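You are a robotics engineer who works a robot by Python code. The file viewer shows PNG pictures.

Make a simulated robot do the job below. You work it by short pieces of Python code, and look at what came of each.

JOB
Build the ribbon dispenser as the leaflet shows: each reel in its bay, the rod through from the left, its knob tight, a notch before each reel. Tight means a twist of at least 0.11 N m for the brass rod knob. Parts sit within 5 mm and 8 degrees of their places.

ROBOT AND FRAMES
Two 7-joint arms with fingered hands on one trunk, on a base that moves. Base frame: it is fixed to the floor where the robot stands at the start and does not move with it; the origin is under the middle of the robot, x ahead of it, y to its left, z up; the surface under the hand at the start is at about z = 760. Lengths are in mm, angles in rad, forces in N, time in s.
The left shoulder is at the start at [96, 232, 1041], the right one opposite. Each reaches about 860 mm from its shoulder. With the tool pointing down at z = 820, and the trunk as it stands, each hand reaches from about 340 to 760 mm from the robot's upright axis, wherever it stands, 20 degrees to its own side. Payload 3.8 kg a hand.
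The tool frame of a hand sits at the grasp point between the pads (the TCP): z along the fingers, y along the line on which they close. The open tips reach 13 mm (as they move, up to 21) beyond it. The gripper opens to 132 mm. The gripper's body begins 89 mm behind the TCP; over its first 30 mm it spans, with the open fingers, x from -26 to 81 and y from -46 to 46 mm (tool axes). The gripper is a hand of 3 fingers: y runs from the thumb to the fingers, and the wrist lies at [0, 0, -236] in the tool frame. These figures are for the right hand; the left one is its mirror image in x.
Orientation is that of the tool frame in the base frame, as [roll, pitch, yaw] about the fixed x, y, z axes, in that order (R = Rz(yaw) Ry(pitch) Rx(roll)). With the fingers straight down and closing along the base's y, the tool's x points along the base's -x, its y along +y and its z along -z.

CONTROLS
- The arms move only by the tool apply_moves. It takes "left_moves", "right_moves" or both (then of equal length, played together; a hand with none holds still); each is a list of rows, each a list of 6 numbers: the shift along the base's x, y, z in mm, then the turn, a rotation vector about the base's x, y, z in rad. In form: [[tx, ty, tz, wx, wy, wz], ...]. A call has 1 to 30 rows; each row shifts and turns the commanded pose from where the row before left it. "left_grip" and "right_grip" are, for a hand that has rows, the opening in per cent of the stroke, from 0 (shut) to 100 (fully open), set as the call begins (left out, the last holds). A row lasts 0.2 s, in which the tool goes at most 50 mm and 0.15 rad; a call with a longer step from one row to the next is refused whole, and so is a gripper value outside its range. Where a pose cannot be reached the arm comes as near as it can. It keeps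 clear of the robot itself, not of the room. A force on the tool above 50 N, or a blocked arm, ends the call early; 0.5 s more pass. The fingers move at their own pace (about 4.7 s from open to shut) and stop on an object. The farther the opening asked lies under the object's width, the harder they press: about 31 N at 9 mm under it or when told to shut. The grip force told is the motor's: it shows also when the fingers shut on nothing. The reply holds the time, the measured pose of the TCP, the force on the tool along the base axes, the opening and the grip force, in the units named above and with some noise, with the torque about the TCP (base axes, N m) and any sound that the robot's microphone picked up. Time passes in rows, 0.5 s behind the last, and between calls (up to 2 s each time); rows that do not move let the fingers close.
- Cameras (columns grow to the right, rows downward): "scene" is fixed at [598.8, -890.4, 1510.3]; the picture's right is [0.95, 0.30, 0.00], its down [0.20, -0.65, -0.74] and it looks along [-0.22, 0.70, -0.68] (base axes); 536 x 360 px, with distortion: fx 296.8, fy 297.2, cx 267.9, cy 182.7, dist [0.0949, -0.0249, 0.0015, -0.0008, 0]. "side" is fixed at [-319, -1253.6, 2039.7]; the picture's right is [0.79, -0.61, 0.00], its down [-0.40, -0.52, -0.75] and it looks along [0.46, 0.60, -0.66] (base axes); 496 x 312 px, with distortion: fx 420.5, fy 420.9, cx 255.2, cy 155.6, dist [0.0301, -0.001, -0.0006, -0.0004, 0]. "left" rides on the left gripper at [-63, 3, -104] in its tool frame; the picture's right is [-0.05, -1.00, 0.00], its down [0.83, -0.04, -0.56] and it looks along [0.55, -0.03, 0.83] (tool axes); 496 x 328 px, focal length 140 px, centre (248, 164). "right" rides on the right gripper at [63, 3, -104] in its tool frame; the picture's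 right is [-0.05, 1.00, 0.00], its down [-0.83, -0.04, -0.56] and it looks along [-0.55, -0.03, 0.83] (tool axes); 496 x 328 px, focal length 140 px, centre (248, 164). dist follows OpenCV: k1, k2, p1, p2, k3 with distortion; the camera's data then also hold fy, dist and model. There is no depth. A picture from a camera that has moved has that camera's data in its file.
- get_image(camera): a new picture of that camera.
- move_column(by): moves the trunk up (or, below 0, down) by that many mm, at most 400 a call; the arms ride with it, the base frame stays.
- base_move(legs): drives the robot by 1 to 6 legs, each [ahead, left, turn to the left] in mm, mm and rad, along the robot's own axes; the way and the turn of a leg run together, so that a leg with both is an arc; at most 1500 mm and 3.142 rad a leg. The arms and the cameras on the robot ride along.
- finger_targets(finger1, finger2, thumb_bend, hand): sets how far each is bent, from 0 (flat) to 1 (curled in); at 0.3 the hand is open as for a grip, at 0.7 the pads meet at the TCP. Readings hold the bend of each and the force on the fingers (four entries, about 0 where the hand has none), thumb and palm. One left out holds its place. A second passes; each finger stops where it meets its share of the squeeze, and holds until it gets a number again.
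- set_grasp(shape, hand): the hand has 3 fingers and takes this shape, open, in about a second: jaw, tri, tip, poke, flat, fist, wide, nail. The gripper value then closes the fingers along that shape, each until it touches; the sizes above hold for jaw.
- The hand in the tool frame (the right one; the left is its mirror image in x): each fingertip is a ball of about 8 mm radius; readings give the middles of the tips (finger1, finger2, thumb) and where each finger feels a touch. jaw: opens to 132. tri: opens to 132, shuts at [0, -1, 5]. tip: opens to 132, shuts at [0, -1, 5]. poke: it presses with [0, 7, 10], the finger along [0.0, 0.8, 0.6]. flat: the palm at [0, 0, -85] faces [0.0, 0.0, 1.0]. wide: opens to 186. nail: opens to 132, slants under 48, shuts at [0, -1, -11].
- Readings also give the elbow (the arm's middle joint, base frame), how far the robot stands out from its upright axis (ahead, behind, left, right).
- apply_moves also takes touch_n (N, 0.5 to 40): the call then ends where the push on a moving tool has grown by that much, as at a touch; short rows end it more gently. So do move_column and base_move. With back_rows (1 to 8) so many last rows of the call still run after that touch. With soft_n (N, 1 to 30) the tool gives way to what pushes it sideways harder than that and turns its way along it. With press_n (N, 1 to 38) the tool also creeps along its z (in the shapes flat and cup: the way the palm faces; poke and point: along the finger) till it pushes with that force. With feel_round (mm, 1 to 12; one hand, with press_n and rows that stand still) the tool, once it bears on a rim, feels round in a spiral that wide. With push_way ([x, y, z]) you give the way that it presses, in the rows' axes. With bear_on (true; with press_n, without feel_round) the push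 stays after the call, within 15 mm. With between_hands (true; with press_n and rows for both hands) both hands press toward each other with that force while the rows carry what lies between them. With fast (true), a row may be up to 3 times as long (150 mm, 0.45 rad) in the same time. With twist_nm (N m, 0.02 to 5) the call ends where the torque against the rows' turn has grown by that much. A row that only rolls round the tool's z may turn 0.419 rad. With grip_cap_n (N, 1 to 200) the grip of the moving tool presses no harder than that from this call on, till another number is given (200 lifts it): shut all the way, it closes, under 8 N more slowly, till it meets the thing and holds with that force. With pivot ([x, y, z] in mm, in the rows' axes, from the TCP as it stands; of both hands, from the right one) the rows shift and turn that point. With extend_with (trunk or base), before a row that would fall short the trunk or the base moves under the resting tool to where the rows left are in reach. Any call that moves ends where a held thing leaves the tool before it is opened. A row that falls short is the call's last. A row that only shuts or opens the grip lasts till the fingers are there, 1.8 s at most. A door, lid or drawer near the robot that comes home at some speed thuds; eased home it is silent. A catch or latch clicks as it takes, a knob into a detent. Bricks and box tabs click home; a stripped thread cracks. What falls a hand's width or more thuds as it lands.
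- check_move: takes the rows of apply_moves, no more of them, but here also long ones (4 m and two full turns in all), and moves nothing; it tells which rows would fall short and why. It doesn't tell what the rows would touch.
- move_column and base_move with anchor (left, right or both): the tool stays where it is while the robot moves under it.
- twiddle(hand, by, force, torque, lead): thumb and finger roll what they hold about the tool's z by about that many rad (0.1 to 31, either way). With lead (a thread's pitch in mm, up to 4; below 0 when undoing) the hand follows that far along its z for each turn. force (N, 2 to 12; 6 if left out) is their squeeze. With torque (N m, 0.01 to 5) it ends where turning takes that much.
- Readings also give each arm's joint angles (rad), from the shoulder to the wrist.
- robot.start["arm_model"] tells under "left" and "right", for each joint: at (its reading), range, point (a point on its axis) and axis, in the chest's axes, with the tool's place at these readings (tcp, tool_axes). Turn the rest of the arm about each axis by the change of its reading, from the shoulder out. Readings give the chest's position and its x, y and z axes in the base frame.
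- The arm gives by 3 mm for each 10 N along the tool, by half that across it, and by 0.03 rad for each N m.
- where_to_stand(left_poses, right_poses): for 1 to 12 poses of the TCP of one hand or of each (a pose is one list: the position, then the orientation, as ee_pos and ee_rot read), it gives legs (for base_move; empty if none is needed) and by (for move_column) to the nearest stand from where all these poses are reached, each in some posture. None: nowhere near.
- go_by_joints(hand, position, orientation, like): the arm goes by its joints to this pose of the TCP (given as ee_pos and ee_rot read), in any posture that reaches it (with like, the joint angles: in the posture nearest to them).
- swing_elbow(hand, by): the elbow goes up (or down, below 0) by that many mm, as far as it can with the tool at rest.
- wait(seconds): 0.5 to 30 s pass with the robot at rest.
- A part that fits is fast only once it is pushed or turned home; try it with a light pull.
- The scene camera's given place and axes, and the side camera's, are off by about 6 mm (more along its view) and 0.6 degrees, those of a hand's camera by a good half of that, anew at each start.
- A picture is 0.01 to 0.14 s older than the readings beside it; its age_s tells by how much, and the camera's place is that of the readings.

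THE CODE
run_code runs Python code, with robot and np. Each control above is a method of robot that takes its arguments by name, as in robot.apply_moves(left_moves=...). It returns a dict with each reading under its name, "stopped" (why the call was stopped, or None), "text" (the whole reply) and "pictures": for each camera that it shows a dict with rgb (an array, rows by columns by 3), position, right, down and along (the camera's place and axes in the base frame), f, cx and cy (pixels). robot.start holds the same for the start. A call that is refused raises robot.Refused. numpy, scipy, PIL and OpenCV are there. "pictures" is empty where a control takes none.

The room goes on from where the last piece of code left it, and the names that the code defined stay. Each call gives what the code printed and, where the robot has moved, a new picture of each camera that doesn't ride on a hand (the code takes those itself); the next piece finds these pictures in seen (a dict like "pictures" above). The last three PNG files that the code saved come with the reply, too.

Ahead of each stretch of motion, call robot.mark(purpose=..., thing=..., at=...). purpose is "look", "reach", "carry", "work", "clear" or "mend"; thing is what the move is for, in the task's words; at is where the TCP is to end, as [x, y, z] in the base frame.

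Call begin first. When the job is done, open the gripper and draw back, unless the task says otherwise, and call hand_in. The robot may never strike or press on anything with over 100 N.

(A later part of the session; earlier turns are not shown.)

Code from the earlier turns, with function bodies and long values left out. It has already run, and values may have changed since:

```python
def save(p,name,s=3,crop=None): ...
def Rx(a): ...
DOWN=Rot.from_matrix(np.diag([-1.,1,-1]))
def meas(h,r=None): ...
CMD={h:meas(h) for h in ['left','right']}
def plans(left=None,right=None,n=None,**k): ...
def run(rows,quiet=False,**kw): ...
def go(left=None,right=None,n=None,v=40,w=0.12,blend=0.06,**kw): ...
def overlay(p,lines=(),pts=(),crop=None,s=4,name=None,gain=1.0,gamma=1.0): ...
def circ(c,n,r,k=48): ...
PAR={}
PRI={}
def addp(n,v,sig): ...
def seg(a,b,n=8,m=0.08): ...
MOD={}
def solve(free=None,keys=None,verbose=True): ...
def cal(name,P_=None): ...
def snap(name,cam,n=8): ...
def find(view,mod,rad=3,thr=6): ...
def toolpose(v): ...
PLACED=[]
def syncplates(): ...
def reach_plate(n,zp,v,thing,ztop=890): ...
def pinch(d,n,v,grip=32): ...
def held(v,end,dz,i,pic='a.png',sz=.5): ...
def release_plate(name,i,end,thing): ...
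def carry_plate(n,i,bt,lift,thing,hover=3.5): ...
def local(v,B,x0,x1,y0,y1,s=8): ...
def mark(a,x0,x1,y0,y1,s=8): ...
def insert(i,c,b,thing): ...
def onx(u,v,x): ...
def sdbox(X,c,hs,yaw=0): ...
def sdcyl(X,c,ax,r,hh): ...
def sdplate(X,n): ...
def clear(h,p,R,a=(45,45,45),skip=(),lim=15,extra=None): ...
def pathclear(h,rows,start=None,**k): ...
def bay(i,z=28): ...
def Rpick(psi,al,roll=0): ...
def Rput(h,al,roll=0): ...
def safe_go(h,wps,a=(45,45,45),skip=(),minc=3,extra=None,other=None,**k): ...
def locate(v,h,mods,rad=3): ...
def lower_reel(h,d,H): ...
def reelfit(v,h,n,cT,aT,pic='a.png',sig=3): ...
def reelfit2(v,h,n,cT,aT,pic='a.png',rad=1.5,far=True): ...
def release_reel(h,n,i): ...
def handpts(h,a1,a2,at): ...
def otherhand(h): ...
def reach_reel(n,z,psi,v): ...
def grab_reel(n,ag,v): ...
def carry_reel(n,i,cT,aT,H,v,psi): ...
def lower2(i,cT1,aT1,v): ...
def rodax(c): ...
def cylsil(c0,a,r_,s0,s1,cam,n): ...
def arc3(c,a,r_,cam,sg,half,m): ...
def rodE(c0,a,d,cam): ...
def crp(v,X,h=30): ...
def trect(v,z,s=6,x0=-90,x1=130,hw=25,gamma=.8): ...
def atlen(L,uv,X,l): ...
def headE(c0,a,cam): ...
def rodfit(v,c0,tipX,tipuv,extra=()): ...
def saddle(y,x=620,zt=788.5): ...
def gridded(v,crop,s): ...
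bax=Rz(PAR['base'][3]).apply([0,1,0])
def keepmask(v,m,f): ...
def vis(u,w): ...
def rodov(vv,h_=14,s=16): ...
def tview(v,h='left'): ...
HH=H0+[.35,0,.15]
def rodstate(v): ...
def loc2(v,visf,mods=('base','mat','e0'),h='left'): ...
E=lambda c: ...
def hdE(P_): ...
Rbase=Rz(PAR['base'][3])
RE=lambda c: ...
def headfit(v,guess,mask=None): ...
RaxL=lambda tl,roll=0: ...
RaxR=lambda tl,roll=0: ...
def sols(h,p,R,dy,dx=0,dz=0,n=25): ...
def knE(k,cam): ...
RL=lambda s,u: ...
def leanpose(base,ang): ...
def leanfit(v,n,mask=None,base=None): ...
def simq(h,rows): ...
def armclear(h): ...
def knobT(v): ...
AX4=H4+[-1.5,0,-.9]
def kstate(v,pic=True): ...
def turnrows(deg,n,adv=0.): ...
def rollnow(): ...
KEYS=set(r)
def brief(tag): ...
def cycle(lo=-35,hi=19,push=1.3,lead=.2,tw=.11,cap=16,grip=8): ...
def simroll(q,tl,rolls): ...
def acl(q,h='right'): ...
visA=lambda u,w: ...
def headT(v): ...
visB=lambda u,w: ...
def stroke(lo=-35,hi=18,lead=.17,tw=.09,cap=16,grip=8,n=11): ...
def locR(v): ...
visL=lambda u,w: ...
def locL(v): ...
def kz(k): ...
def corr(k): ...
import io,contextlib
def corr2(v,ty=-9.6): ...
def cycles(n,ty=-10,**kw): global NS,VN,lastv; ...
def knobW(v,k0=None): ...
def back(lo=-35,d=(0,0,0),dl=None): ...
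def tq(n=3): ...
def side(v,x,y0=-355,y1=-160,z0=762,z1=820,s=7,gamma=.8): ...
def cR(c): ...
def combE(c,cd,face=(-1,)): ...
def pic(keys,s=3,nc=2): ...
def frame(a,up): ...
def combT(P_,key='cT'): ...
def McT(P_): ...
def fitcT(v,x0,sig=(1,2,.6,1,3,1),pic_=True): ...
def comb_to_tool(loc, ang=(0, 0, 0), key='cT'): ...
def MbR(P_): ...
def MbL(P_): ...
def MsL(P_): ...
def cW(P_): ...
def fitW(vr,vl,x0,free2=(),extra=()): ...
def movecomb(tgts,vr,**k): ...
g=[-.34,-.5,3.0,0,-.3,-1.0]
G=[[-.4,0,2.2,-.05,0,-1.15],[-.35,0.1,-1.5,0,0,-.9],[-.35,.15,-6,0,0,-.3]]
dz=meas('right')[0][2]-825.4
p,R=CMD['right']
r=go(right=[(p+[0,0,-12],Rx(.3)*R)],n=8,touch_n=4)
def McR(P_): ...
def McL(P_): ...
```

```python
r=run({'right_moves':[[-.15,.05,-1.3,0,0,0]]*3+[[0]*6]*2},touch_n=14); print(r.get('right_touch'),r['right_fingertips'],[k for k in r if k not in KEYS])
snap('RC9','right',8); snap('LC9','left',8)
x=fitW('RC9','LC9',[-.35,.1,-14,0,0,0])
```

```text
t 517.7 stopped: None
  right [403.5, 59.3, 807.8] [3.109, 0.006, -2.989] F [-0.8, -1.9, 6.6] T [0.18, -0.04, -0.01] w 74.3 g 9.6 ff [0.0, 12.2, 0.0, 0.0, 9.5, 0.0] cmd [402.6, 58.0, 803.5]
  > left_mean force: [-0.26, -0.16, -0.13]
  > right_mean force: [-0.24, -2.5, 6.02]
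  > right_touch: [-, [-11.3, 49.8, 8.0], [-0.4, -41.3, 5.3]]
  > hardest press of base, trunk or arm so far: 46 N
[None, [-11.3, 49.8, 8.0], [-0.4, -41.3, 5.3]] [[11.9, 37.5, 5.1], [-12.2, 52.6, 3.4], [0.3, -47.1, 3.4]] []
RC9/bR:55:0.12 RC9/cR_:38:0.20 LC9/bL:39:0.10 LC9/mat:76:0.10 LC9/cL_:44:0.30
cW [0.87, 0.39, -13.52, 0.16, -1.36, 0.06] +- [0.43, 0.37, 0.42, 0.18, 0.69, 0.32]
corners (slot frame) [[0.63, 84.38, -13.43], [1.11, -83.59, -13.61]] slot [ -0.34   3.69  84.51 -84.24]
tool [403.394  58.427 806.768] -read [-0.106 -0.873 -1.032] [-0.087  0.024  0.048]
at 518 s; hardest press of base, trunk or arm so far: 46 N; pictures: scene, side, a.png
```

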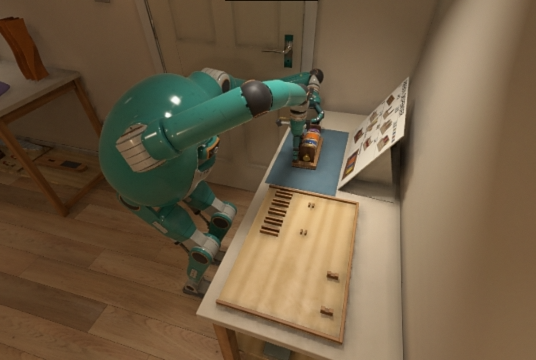

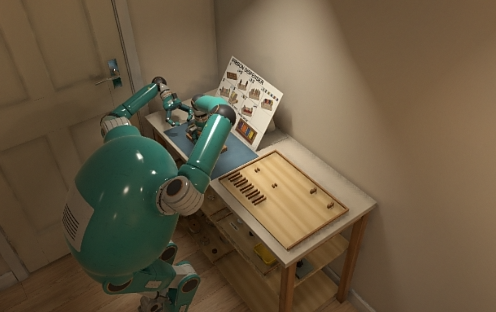

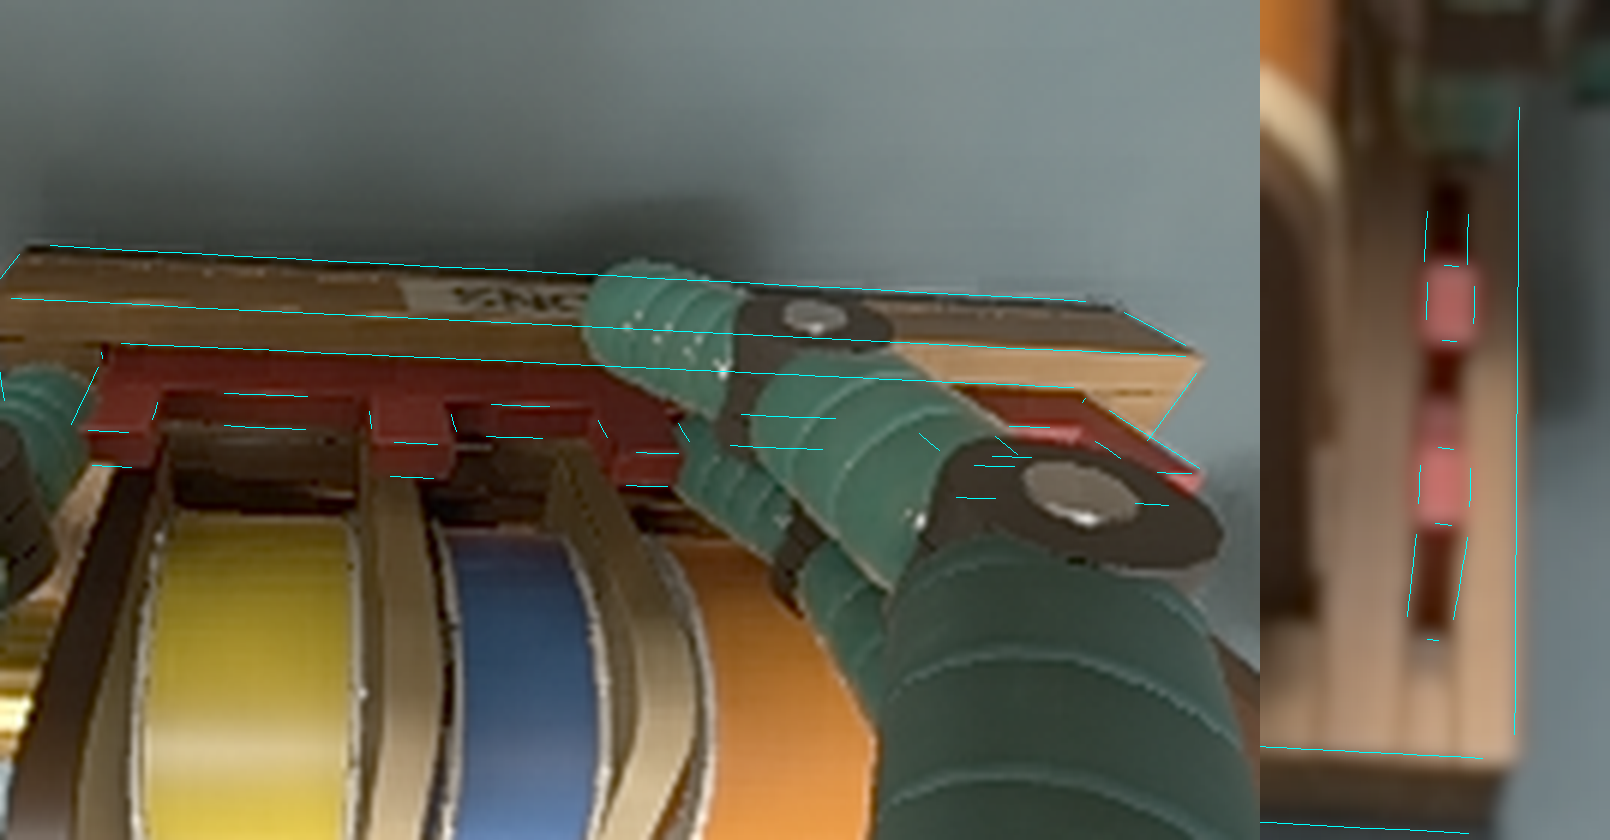

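```python
pRe=np.array([392,30,900.]); pLe=np.array([400,250,895.])
robot.mark(purpose='clear',thing='red notched comb',at=pRe.tolist())
r=run({'right_moves':[[0,0,1.6,0,0,0]]*2+[[0]*6]*3},right_grip=77); print(r['right_fingertips'],r.get('right_touch'))
if max(r['right_finger forces'])<2.5 and r['right_width']>94:
    p,R=CMD['right']
    rows=plans(right=[(p+[-2,0,30],R),(pRe,Rbase*DOWN)],left=[(pLe,RaxL(50,0))],n=10)
    print(pathclear('right',rows,a=(62,62,62),skip=('comb','rod','knob')),pathclear('left',rows,a=(45,45,45),skip=('comb','rod','knob'))); simq('left',rows); simq('right',rows)
    t=robot.check_move(**rows)['text']; print(t)
    if t.startswith('every'):
        r=run(rows,right_grip=100,left_grip=80)
snap('RF','right',8); snap('LF','left',8); snap('SF','scene',12); snap('DF','side',12)
save(np.hstack([overlay(cal('RF'),[],s=3.4,crop=(170,80,410,280),gamma=.7),overlay(cal('LF'),[],s=3.4,crop=(110,0,350,200),gamma=.7)]),'a.png',1)
save(np.hstack([overlay(cal('SF'),[],s=10,crop=(272,105,352,185),gamma=.7),overlay(cal('DF'),[],s=10,crop=(166,100,246,180),gamma=.7)]),'b.png',1)
```

```text
t 519.2 stopped: None
  right [403.0, 58.6, 808.3] [3.111, 0.001, -2.988] F [0.4, 0.5, 0.3] T [0.05, -0.01, 0.01] w 102.9 g 0.0 ff [0.0, 0.8, 0.0, 0.1, 0.0, 0.1] cmd [402.6, 58.0, 806.7]
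  > left_mean force: [0.13, -0.15, -0.01]
  > right_mean force: [0.08, 0.0, 0.25]
  > right_touch: [-, [-12.8, 64.4, 13.8], -]
  > hardest press of base, trunk or arm so far: 46 N
[[12.9, 58.6, 6.2], [-12.6, 59.4, 5.0], [-0.4, -60.2, 3.9]] [None, [-12.8, 64.4, 13.8], None]
{'board': (11.2, 0), 'orange': (8.5, 0), 'e4': (12.0, 0), 'd2': (14.7, 0)} {}
3 [ 0.49  1.18  0.47  1.63 -1.06  1.79 -2.81] [118. 392. 895.] 0.0
7 [ 0.51  1.31  0.5   1.68 -1.09  1.82 -2.73] [124. 405. 936.] 0.0
9 [ 0.51  1.35  0.5   1.69 -1.09  1.84 -2.72] [126. 407. 946.] 0.0
3 [ 2.63  0.17 -1.83  1.27 -0.9   1.17  2.85] [ 336. -228. 1173.] 0.0
7 [ 2.71  0.25 -1.82  1.34 -0.85  1.23  2.94] [ 328. -247. 1205.] 0.0
9 [ 2.73  0.27 -1.81  1.35 -0.84  1.24  2.96] [ 326. -251. 1213.] 0.0
every row is in reach
left fingertips at the last pose, as now bent (base frame): [[429.0, 249.0, 910.0], [428.0, 268.0, 894.0], [369.0, 257.0, 903.0]]
right fingertips at the last pose, as now bent (base frame): [[378.0, 89.0, 894.0], [402.0, 91.0, 895.0], [394.0, -30.0, 896.0]]
t 521.5 stopped: None
  left [401.0, 249.9, 894.8] [-3.135, 0.694, 1.611] F [-0.1, -0.2, 0.2] T [0.01, 0.02, 0.01] w 103.6 g 0.1 ff [0.0, 0.0, 0.1, 0.0, 0.0, 0.0] cmd [400.0, 250.0, 895.0]
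  right [391.0, 30.8, 901.0] [3.139, 0.008, -3.11] F [0.4, 0.2, -0.4] T [-0.03, 0.0, 0.02] w 131.8 g 0.2 ff [0.1, 0.0, 0.0, 0.0, 0.1, 0.0] cmd [392.0, 30.0, 900.0]
  > hardest press of base, trunk or arm so far: 46 N
at 522 s; hardest press of base, trunk or arm so far: 46 N; pictures: scene, side, a.png, b.png
```

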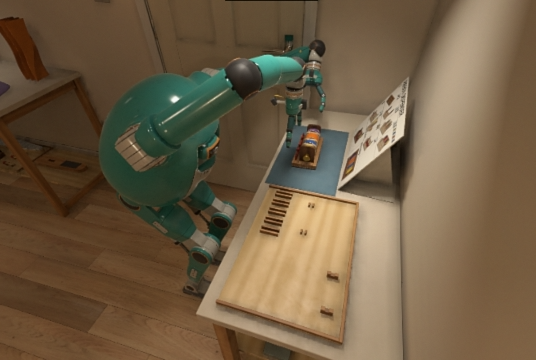

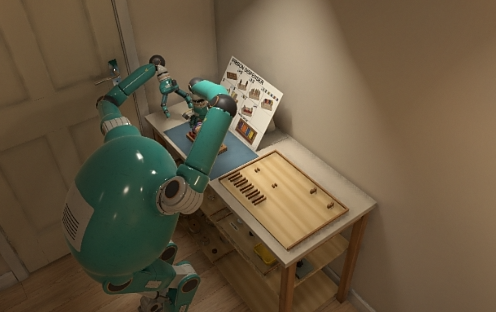

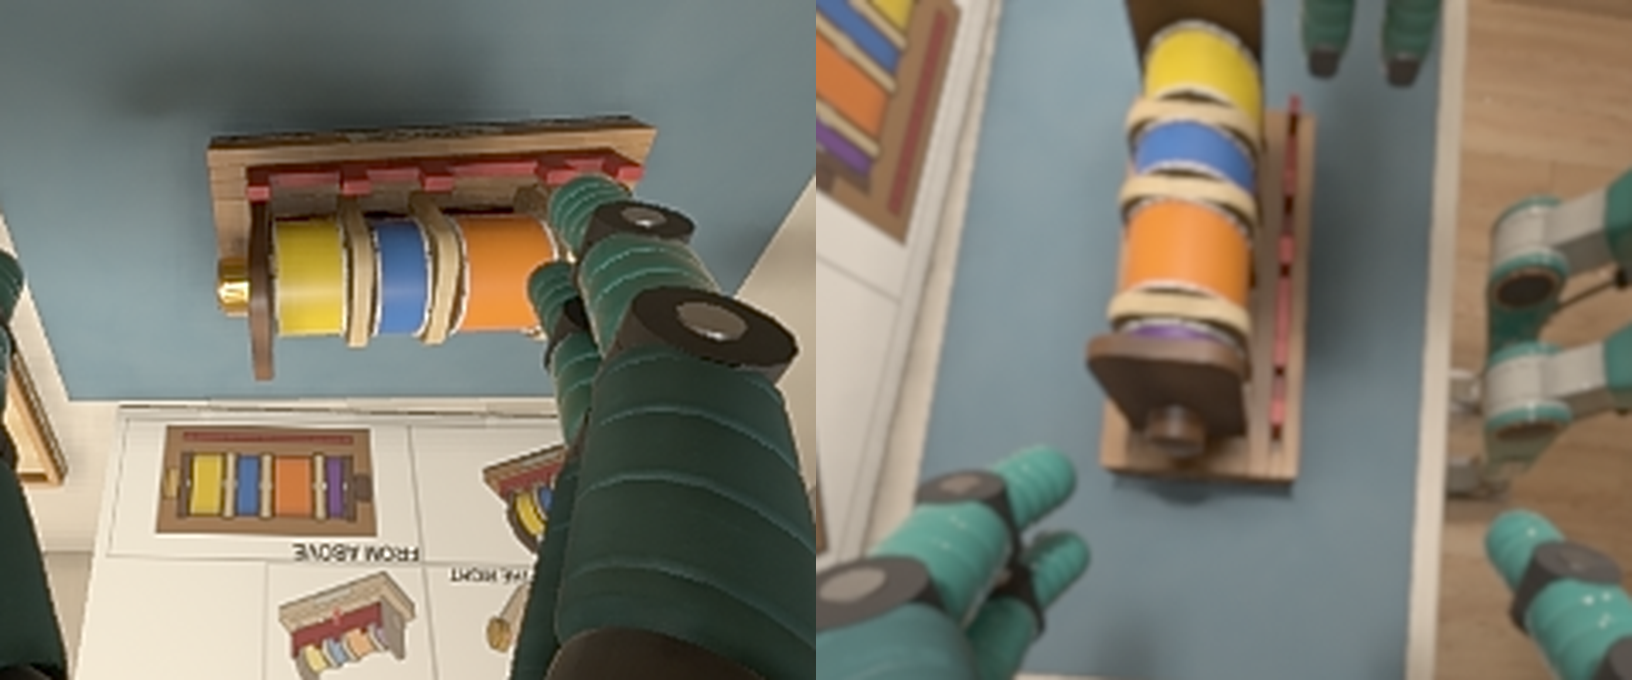

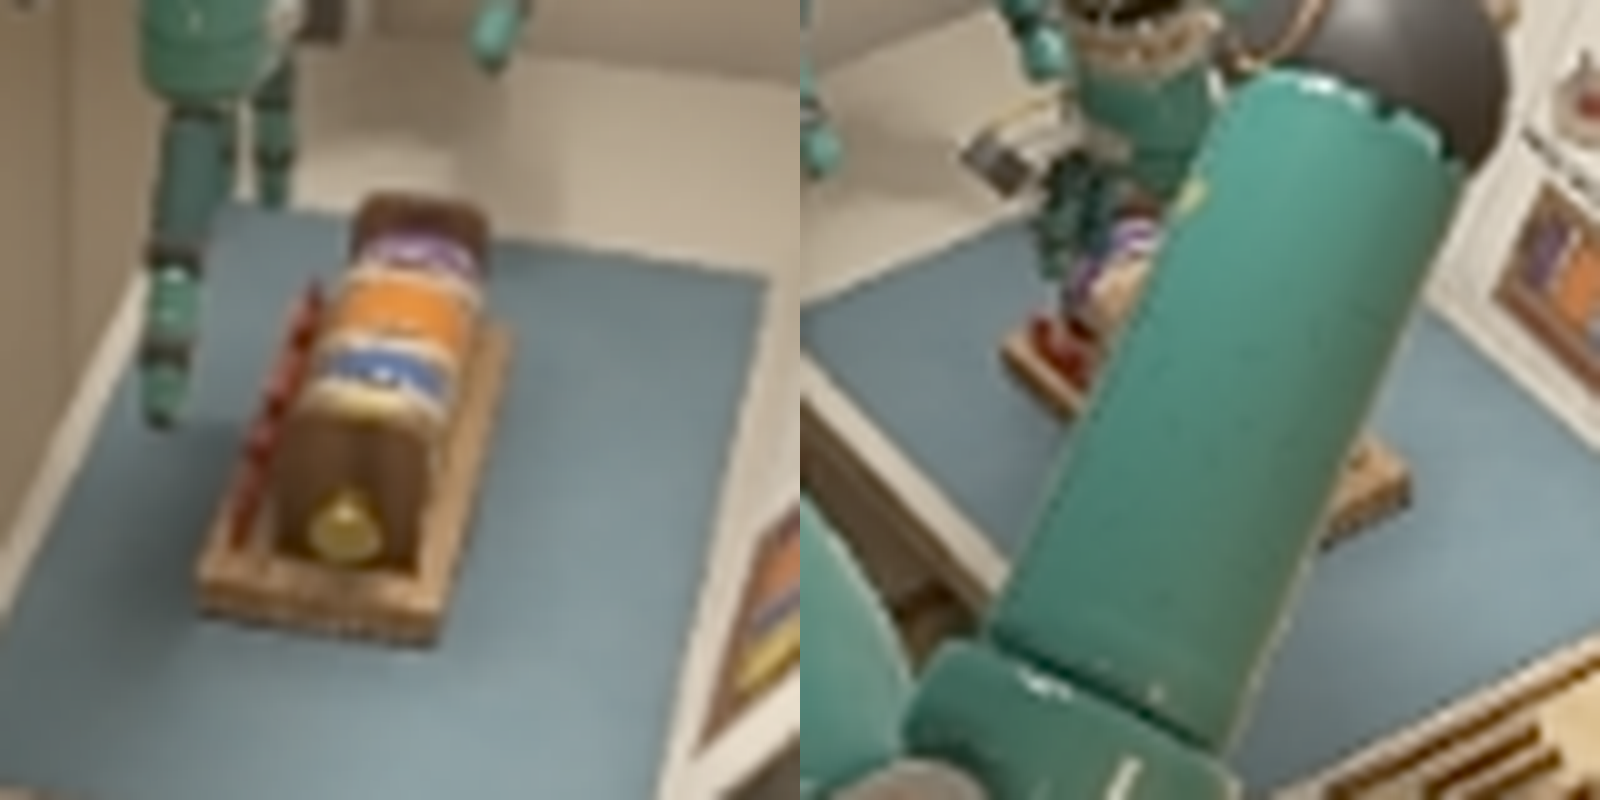

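```python
def mk(): return None
with contextlib.redirect_stdout(io.StringIO()):
    for v,h in(('RF','right'),('LF','left')):
        PRI['v_'+v][1][3:]=.004; loc2(v,lambda u,w:u>0,mods=('mat','base'),h=h)
    out={v:{n_:leanfit(v,n_).round(1).tolist() for n_ in ns} for v,ns in(('RF',['e4','d3','d2']),('LF',PLACED))}
print(out)
addp('cW',[-.3,0,-14,0,0,0],[2,2,2,1,2,1])
for it in range(4):
    find('RF','cR_',1.5,2.5); find('LF','cL_',1.5,2.5); solve(free=['cW'],keys=[('RF','cR_'),('LF','cL_')],verbose=it==3)
E=sum([MOD[n_](PAR) for n_ in PLACED],[])
save(np.hstack([overlay(cal('RF'),E+McR(PAR)+[circ(AX4-bax*15.5,bax,12.6)],s=6.5,crop=(225,105,370,205),gamma=.7),overlay(cal('LF'),E+McL(PAR)+[circ(HH+bax*14-[0,0,1],bax,12)],s=650/150,crop=(170,0,290,150),gamma=.7)[:650]]),'a.png',1)
```

```text
{'RF': {'e4': [1.3, -0.1], 'd3': [0.1, -0.5], 'd2': [-0.4, 0.4]}, 'LF': {'e0': [-0.6, -0.1], 'e4': [3.7, -0.1], 'd1': [-0.7, 0.1], 'd2': [-0.5, 2.2], 'd3': [-0.2, 0.9]}}
RF/cR_:76:0.20 LF/cL_:44:0.31
cW [0.84, 0.53, -14.25, 0.35, -0.98, 0.65] +- [0.47, 0.36, 0.6, 0.18, 0.76, 0.48]
at 522 s; hardest press of base, trunk or arm so far: 46 N; pictures: a.png
```

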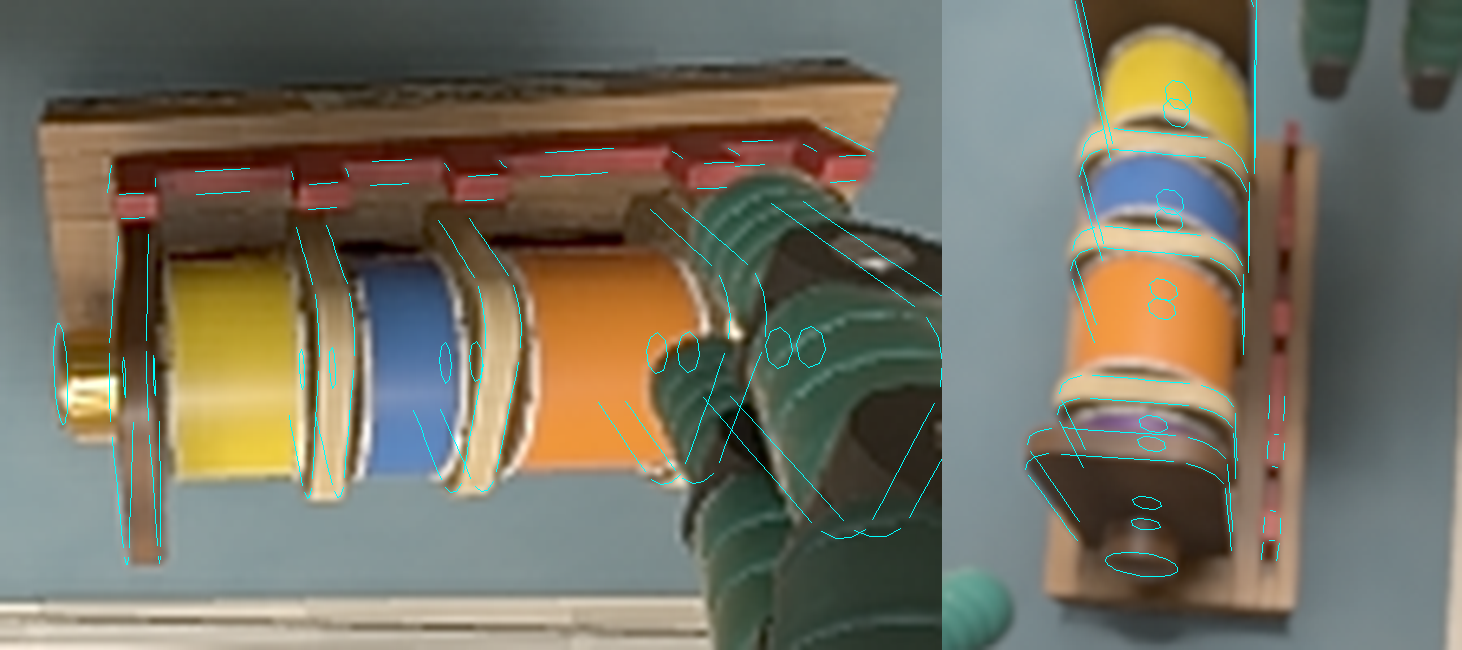

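Request:
hand_in()

```text
Handed in.
```

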